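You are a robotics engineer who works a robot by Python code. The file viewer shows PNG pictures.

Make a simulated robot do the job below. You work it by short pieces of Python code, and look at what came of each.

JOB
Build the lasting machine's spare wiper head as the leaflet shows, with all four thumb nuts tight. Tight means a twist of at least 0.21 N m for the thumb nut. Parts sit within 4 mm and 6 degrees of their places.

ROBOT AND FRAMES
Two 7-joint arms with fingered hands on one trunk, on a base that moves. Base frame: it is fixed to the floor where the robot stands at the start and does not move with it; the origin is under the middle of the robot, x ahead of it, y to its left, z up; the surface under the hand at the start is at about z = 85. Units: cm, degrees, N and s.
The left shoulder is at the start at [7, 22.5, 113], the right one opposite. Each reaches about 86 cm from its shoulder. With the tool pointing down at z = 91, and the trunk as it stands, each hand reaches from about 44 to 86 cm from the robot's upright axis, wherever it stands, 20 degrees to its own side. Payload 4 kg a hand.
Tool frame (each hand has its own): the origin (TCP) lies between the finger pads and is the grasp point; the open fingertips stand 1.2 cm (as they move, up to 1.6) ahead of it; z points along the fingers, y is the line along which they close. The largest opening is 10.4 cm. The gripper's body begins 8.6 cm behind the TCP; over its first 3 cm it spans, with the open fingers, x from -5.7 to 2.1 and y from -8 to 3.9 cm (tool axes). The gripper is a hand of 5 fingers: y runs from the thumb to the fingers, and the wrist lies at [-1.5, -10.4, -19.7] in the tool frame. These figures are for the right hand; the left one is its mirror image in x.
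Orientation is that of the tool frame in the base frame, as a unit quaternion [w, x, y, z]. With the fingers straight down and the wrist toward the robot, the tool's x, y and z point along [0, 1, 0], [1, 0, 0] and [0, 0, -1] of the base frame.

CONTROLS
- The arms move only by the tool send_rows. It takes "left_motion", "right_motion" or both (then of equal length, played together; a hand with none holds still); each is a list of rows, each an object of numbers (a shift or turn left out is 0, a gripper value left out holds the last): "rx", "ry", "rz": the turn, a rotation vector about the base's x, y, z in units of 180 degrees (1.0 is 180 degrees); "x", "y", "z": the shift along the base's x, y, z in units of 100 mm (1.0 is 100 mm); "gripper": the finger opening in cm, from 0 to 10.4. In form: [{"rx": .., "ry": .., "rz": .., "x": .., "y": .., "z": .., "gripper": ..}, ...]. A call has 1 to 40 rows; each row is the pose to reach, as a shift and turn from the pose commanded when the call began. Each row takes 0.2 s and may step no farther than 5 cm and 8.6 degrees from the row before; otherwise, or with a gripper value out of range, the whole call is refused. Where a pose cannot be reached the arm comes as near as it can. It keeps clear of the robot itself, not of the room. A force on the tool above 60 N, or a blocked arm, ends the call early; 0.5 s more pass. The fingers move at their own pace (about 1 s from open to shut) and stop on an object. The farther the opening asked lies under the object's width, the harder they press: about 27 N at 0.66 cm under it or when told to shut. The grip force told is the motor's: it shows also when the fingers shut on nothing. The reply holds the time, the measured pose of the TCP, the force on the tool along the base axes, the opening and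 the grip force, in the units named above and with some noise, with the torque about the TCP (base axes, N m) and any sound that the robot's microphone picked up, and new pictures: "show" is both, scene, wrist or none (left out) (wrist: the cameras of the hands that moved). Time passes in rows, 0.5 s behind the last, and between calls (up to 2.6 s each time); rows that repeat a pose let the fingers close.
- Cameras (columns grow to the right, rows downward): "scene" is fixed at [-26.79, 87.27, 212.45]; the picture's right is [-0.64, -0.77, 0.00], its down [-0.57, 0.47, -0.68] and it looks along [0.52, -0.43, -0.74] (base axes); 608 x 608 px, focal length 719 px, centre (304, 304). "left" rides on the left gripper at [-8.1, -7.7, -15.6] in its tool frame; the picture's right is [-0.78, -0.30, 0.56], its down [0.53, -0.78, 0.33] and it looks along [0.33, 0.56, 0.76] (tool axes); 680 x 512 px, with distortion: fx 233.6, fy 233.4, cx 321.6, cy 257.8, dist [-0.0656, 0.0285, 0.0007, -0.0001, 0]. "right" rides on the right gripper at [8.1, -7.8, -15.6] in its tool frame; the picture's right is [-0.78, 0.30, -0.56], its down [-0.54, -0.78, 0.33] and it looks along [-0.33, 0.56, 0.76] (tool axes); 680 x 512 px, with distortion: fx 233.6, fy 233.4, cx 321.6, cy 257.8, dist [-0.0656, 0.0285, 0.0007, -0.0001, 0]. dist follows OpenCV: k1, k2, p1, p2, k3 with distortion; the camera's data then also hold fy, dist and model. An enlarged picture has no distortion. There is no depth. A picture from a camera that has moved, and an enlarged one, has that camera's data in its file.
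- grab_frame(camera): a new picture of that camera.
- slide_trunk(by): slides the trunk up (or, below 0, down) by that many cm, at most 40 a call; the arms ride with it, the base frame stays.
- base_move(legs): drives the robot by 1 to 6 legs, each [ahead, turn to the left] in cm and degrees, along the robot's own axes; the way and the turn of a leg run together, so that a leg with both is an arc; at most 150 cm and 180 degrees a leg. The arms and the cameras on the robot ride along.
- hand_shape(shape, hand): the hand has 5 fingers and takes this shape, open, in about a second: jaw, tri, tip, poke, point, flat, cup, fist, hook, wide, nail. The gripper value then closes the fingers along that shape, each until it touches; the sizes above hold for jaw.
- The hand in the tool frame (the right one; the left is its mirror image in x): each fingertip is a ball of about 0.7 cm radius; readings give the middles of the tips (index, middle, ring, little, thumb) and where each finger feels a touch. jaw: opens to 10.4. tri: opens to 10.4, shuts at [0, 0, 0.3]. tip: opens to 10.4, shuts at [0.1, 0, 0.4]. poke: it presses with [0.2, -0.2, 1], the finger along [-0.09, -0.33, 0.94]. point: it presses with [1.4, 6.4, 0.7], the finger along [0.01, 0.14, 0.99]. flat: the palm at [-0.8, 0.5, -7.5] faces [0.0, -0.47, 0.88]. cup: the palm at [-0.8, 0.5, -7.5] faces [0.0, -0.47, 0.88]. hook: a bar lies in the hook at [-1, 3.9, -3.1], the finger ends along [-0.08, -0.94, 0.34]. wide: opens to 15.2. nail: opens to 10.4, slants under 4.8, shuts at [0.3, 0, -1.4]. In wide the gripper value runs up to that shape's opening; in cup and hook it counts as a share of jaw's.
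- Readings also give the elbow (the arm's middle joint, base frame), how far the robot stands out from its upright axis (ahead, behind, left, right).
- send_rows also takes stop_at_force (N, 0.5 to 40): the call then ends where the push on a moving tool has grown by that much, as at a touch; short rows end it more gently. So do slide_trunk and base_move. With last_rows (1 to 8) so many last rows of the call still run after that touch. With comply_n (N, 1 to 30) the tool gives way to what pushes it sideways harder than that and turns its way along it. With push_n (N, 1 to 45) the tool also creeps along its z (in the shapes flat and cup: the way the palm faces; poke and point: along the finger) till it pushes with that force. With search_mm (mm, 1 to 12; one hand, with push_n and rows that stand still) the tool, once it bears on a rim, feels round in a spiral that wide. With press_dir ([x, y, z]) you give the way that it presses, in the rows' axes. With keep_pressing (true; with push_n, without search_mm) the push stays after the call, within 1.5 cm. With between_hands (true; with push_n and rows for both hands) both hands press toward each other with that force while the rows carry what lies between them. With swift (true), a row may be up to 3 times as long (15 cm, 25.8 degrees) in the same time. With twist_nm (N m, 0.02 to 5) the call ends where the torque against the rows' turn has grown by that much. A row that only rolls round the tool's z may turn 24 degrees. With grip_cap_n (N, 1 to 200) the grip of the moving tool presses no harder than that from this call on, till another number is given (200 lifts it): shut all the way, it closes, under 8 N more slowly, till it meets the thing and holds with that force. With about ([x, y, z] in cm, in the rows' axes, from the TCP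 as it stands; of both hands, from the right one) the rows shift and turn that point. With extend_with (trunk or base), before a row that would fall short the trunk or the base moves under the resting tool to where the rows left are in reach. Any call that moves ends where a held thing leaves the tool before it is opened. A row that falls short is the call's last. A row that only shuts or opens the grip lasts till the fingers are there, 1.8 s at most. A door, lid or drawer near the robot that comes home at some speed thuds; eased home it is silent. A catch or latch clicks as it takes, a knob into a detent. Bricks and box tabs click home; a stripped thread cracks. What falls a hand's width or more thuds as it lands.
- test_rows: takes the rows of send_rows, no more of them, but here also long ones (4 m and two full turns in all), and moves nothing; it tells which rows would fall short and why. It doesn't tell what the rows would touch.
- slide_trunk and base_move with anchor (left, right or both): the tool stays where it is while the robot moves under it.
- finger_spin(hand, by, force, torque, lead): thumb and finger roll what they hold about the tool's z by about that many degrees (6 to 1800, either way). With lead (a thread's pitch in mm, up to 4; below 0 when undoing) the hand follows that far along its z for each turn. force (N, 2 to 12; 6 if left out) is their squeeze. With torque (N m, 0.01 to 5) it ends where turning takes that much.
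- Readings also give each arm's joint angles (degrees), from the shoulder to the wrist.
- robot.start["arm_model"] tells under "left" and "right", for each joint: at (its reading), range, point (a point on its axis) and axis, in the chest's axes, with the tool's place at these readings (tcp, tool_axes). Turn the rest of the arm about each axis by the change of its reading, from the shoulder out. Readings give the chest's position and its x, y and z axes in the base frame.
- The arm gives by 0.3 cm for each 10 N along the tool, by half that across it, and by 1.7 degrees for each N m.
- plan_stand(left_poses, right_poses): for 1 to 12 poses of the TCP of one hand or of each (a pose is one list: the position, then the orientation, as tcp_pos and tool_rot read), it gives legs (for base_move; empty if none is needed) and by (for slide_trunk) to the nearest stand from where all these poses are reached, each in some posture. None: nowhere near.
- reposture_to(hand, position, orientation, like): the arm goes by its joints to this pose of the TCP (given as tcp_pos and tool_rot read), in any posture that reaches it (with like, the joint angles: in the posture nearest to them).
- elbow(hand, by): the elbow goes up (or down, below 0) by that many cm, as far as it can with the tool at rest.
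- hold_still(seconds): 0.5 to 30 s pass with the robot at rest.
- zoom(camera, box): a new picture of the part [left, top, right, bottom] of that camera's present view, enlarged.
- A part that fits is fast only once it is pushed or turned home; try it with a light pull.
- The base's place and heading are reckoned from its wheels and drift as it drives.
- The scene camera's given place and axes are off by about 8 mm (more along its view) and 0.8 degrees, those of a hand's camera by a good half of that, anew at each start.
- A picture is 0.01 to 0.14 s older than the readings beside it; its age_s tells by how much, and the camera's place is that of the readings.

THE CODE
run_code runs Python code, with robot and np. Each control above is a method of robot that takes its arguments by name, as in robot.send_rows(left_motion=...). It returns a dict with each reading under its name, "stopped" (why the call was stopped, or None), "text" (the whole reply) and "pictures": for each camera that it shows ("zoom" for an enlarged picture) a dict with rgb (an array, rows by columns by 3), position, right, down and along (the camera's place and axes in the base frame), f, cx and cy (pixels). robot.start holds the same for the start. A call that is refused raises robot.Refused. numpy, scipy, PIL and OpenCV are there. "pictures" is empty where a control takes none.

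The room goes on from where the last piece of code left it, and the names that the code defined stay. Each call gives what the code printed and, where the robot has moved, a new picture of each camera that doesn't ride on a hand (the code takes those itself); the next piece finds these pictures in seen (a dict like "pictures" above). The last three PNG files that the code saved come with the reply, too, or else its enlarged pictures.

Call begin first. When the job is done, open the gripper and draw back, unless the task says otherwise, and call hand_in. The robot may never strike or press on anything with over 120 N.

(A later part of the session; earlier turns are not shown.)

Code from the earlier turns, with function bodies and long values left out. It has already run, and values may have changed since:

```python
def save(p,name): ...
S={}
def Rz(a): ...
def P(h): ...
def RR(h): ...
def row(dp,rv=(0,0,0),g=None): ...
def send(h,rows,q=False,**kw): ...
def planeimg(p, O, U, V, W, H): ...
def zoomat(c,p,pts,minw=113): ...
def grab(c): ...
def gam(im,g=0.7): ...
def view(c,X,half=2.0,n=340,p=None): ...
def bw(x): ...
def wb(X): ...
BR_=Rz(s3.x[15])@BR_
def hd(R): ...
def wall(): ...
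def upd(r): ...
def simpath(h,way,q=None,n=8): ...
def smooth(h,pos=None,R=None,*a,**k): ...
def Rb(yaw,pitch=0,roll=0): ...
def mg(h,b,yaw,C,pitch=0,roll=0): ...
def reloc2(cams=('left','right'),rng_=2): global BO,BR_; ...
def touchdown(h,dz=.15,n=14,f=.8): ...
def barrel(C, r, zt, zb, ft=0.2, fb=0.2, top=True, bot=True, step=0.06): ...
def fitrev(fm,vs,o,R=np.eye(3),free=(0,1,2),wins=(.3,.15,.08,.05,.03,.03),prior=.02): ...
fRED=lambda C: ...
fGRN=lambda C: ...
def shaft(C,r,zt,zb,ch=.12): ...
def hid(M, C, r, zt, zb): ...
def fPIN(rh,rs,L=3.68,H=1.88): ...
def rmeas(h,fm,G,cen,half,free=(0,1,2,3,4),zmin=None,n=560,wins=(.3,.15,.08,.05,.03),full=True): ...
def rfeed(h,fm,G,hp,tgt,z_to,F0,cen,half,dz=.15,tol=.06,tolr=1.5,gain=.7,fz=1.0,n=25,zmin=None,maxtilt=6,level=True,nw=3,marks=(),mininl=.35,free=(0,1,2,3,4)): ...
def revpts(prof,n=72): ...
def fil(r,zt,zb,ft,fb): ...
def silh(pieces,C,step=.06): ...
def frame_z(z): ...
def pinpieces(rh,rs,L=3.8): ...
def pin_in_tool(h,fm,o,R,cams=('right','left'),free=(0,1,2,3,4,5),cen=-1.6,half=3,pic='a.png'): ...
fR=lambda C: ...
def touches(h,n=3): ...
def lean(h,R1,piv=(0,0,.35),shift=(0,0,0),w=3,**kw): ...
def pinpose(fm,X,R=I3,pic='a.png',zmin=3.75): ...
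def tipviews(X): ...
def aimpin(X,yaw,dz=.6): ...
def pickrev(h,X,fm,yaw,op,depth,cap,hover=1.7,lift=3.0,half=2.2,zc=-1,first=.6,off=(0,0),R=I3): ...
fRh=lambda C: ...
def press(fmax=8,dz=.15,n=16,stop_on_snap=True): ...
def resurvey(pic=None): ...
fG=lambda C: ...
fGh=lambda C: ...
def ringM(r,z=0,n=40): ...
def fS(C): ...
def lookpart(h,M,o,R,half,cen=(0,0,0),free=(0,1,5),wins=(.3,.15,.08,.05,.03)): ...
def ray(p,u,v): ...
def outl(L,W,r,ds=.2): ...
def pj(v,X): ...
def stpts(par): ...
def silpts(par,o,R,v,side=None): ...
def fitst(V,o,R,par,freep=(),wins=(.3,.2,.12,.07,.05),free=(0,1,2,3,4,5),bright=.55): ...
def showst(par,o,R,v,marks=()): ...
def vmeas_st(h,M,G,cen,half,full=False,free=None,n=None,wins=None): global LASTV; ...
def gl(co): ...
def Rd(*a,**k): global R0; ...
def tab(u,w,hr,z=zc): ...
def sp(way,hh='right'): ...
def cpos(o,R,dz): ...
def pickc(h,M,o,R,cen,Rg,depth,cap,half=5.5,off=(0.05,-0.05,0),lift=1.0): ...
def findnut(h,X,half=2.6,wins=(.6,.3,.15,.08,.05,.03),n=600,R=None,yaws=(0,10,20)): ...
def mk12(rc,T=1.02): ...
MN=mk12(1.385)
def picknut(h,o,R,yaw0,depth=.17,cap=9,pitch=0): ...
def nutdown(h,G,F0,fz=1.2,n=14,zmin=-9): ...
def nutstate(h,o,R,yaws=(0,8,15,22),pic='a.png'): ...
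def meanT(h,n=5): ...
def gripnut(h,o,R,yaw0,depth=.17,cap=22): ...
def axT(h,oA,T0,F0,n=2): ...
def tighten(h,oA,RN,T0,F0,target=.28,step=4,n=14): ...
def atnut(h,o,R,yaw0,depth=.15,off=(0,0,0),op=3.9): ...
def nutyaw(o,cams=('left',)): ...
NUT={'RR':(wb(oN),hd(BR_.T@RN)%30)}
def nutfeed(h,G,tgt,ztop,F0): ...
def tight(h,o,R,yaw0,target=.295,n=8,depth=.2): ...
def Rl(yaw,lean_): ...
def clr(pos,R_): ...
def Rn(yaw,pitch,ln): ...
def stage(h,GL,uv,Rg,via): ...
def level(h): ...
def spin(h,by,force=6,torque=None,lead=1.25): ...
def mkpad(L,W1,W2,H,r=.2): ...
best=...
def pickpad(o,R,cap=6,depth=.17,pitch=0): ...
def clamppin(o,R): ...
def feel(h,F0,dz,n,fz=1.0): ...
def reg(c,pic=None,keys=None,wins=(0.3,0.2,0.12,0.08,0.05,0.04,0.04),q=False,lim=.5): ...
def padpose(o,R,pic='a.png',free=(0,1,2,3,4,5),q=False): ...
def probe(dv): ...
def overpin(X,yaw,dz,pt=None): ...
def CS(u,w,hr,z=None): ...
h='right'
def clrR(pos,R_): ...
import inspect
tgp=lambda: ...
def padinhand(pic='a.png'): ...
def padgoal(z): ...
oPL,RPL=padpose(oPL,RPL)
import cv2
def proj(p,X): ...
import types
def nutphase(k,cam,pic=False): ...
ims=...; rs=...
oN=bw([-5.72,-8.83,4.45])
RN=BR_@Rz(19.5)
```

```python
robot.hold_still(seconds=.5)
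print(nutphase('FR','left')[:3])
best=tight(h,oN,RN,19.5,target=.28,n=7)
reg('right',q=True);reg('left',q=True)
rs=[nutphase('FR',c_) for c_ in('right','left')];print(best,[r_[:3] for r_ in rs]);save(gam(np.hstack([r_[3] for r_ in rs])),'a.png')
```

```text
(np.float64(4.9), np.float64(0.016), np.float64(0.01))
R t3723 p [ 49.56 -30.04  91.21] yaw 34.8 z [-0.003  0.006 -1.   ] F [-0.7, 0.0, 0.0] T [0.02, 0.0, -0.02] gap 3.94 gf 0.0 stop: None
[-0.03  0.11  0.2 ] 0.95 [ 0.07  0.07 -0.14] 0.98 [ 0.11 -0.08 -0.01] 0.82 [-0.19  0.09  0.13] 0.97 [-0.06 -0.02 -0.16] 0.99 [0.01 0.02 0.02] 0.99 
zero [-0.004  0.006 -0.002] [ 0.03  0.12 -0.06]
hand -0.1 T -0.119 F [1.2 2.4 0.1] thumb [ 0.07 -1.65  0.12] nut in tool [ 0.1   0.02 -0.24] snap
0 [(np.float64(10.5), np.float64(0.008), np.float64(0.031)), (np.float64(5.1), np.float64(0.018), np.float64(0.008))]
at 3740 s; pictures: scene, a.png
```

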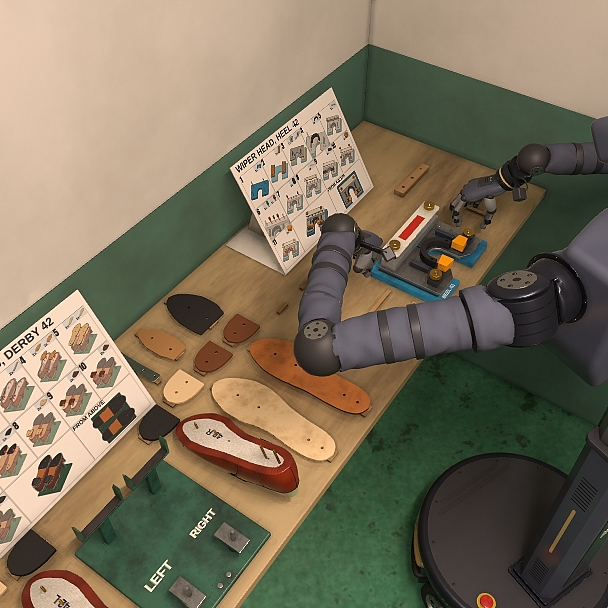

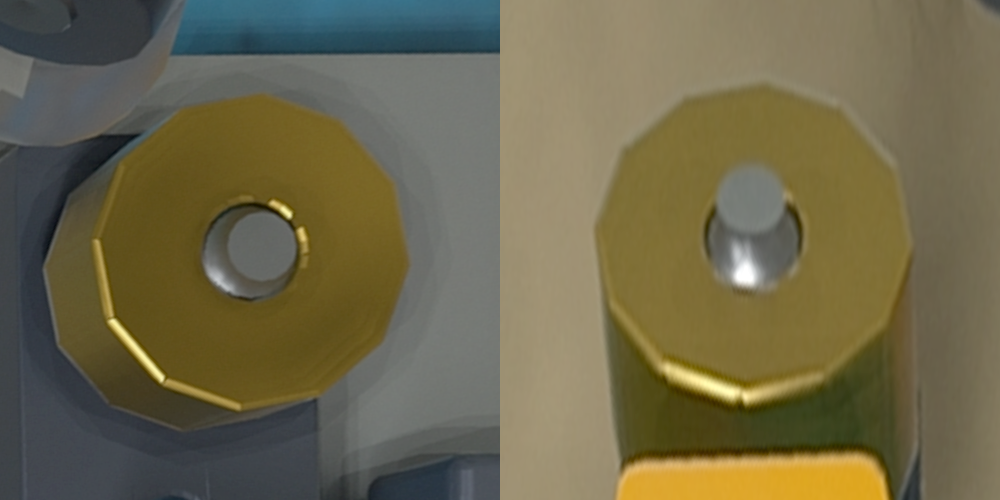

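```python
S.pop('heard',None)
def tight2(h,o,R,yaw0,target=.295,n=8,depth=.2,offx=-.03):
    sx=1 if h=='right' else -1
    oA=atnut(h,o,R,yaw0,depth=depth,off=(offx*sx,.05,0))
    T0,F0=meanT(h,8);print('zero',T0.round(3),F0.round(2))
    send(h,[row([0,0,0],g=0)]*2,grip_cap_n=200,q=True);robot.hold_still(seconds=1.0)
    y0=hd(RR(h));best=-1
    for i in range(n+1):
        t,f=axT(h,oA,T0,F0,3)
        if t>target-.02: t=(t+axT(h,oA,T0,F0,3)[0])/2
        tp=np.array(S[h+'_fingertips']);best=max(best,t)
        print('hand %.1f T %.3f F %s thumb %s nut in tool %s'%((hd(RR(h))-y0+180)%360-180,t,f.round(1),tp[4],(RR(h).T@(oA-P(h))).round(2)),S.get('heard',''))
        if t>=target or i==n or np.linalg.norm(f)>9 or abs(tp[4,0])>.55 or t<best-.08: break
        k=6 if t<.1 else (4 if t<.22 else 2)
        r=send(h,[row([0,0,0],[0,0,-1.5*j]) for j in range(1,k+1)],twist_nm=max(.08,target+.04-t),q=True)
        if r['stopped']: print(r['stopped'])
    send(h,[row([0,0,0],g=4.2)]*3,q=True)
    send(h,[row([0,0,0.4*i]) for i in range(1,9)],stop_at_force=3,q=True);robot.hold_still(seconds=.5)
    return best
best=tight2(h,oN,BR_@Rz(17),17,target=.28,n=8)
reg('right',q=True);reg('left',q=True)
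rs=[nutphase('FR',c_) for c_ in('right','left')];print(best,[r_[:3] for r_ in rs]);save(gam(np.hstack([r_[3] for r_ in rs])),'a.png')
```

```text
R t3744 p [ 49.77 -29.98  91.42] yaw 33.0 z [ 0.002 -0.001 -1.   ] F [1.1, -0.5, 0.2] T [0.02, 0.0, -0.03] gap 3.81 gf 0.1 stop: None
[-0.36 -0.06 -0.01] 0.98 [0.03 0.06 0.01] 0.96 
zero [ 0.001  0.    -0.003] [0.03 0.03 0.11]
hand -0.2 T -0.034 F [-1.2  2.3 -0.3] thumb [ 0.11 -1.74  0.29] nut in tool [-0.03  0.13 -0.23] 
hand -9.5 T 0.029 F [-0.2  2.4 -0.2] thumb [ 0.   -1.63  0.29] nut in tool [ 0.05  0.03 -0.23] 
hand -18.1 T 0.065 F [-0.6  2.4 -0.4] thumb [-0.02 -1.63  0.25] nut in tool [ 0.08  0.03 -0.26] 
hand -27.0 T 0.157 F [-0.7  5.1  0.1] thumb [-0.16 -1.71  0.33] nut in tool [ 0.05 -0.03 -0.23] 
hand -32.7 T 0.330 F [-1.1  3.2 -0.1] thumb [ 0.06 -1.74  0.25] nut in tool [ 0.07 -0.05 -0.23] 
0.3298676132102797 [(np.float64(1.2), np.float64(0.017), np.float64(0.016)), (np.float64(4.0), np.float64(0.02), np.float64(0.006))]
at 3772 s; pictures: scene, a.png
```

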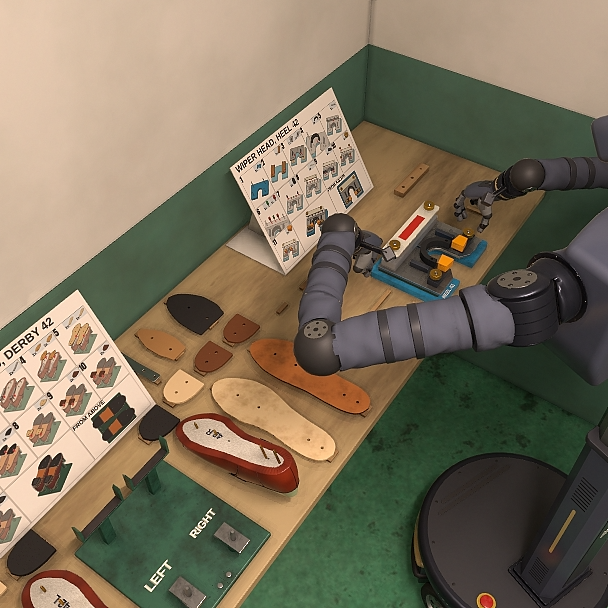

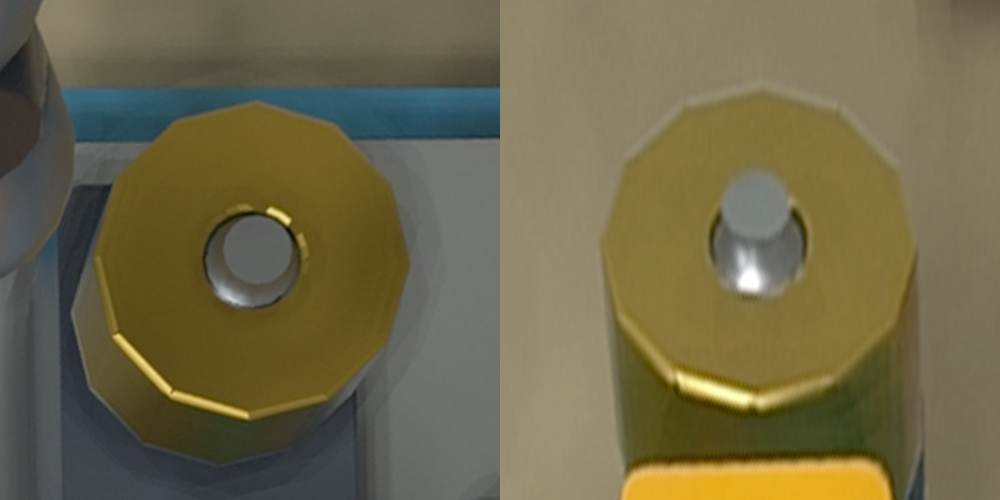

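```python
smooth(h,bw([-6,-11,16]),Rb(0))
smooth('left',bw([4,25,16]),Rb(-80))
robot.hold_still(seconds=.6);reg('right',q=True);reg('left',q=True)
for nm,o_,R_ in(('PR',bw([-5.6,-4.35,4.97]),BR_@Rz(-1.8)),('PL',oPL,RPL)):
    print(nm,end=' ');padpose(o_,R_,pic=None,q=True,free=(0,1,2,5))
save(np.hstack([gam(view(c_,bw([0,0,2]),15,800)['rgb']) for c_ in('right','left')]),'a.png')
sp([([-10,-14,24],-10)]);print(simpath('left',[(bw([-4,30,24]),Rb(-30))]))
```

```text
R t3774 p [ 50.17 -32.25 103.11] yaw 15.7 z [-0.004 -0.002 -1.   ] F [-1.1, 0.1, -0.8] T [0.01, 0.01, 0.0] gap 4.29 gf 0.1 stop: None
L t3776 p [ 49.91   5.07 103.23] yaw -64.0 z [ 0.  0. -1.] F [-1.0, -0.1, 0.6] T [-0.01, -0.02, -0.02] gap 0.0 gf 0.1 stop: None
PR o [-5.69 -4.33  5.  ] yaw -1.93 tilt [0. 0.] 0.75 hole [-5.71 -4.74  3.  ]
PL o [-5.75  4.22  4.9 ] yaw -179.25 tilt [1.8  0.45] 0.68 hole [-5.82  4.61  2.9 ]
[-10 -14  24] -10 wall 11.7 err 0.00 marg 16 elz 117 [ 70.  59. -56. 128.  63. -86.  50.]
[(np.float64(80.3), np.float64(1.48), 0, 122, array([ 76.,  74., -60., 144.,  73., -85.,  60.]))]
at 3777 s; pictures: scene, a.png
```

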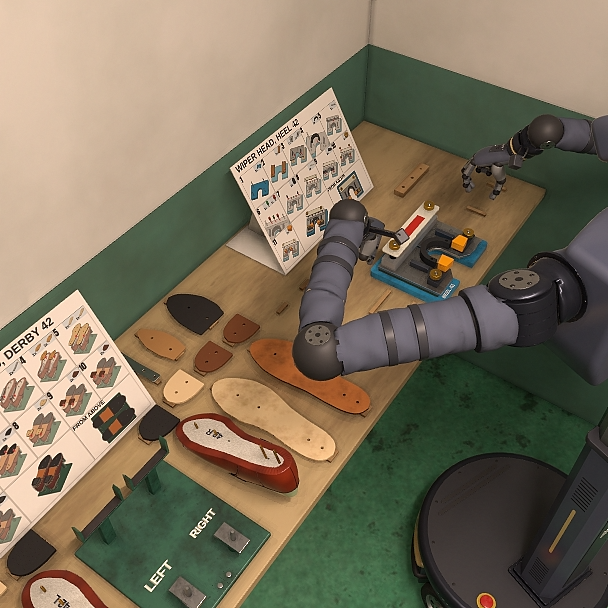

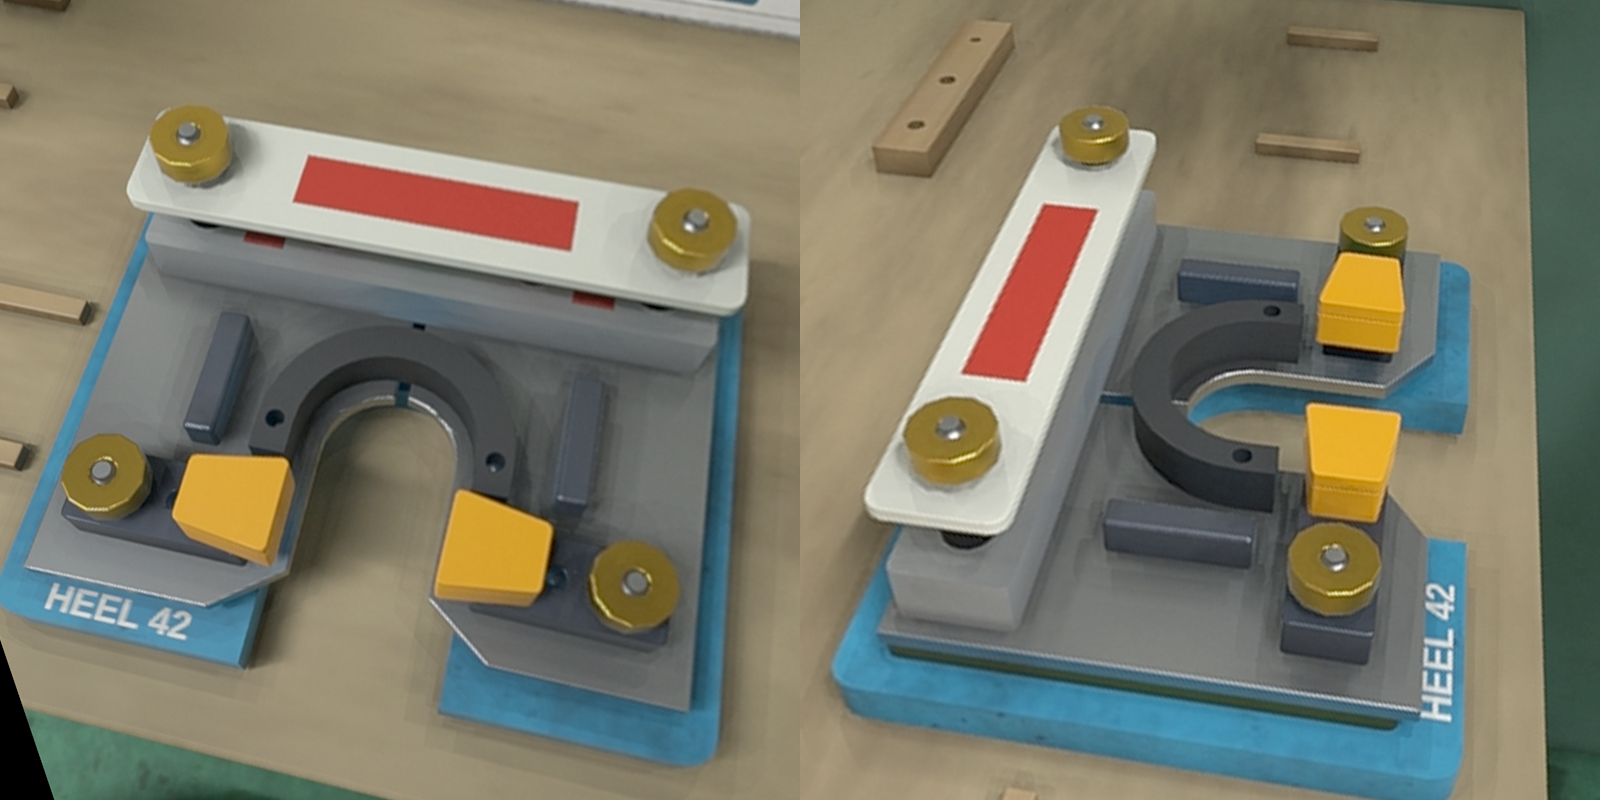

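```python
smooth('left',bw([4,29,18]),Rb(-55))
smooth(h,bw([-8,-14,18]),Rb(-8))
r=upd(robot.slide_trunk(by=10));print(r['stopped'])
for hh in('left','right'):
    r=upd(robot.hand_shape(shape='jaw',hand=hh))
    send(hh,[row([0,0,0],g=10.4)]*3,q=False)
r=upd(robot.hold_still(seconds=2));print(wb(P('left')).round(1),wb(P('right')).round(1),wall(),S.get('left_touch'),S.get('right_touch'),S.get('heard'))
z=robot.zoom(camera='scene',box=[210,70,560,420])['pictures']['zoom']['rgb'];save(gam(cv2.resize(z,(1000,1000))),'a.png')
save(gam(robot.start['pictures']['scene']['rgb']) if 'pictures' in robot.start and 'scene' in robot.start['pictures'] else gam(z),'b.png')
```

```text
L t3779 p [ 48.7    8.97 105.18] yaw -39.6 z [-0.003 -0.004 -1.   ] F [-0.2, 0.3, 0.6] T [0.01, 0.0, -0.03] gap 0.0 gf 0.1 stop: None
R t3781 p [ 48.81 -35.61 105.16] yaw 7.9 z [ 0.  0. -1.] F [0.8, -0.2, -0.3] T [0.0, 0.01, 0.0] gap 4.29 gf 0.1 stop: None
None
L t3784 p [ 48.75   9.04 115.19] yaw -39.6 z [-0.004 -0.002 -1.   ] F [0.2, -0.6, -0.9] T [0.0, 0.01, -0.02] gap 9.81 gf 0.0 stop: None
R t3787 p [ 48.85 -35.6  115.12] yaw 7.9 z [ 0.  0. -1.] F [-0.8, -0.3, -0.1] T [-0.02, 0.0, -0.01] gap 9.81 gf 0.2 stop: None
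[ 4.  29.1 28. ] [ -8.  -13.9  28. ] (np.float64(12.5), np.float64(30.5)) None None None
at 3790 s; pictures: scene, a.png, b.png
```

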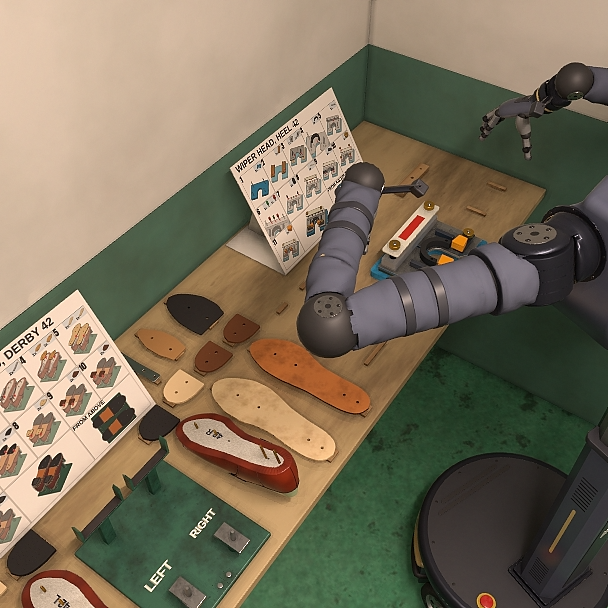

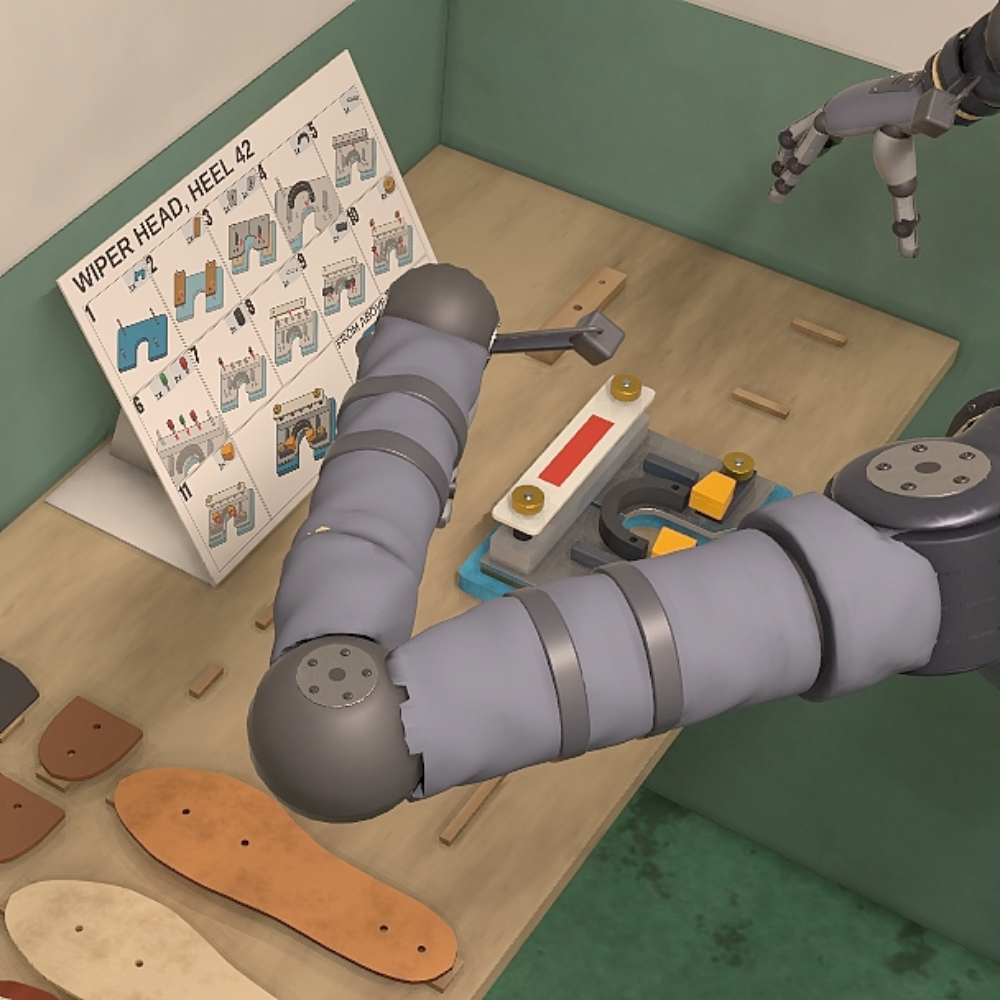

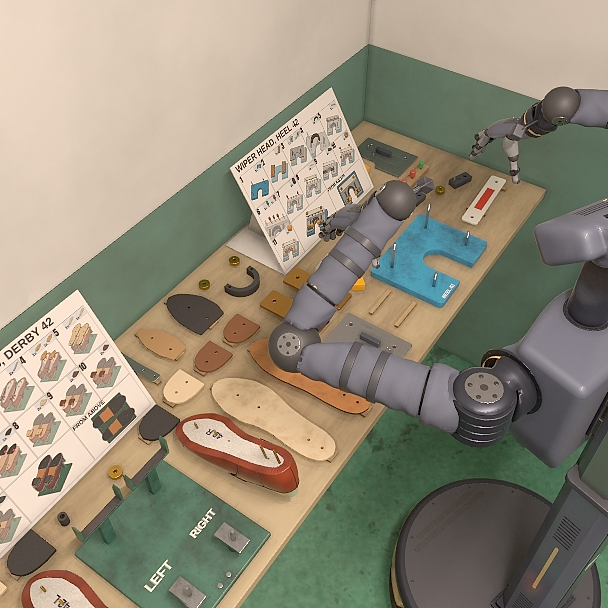

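Request:
hand_in()

```text
Handed in.
```

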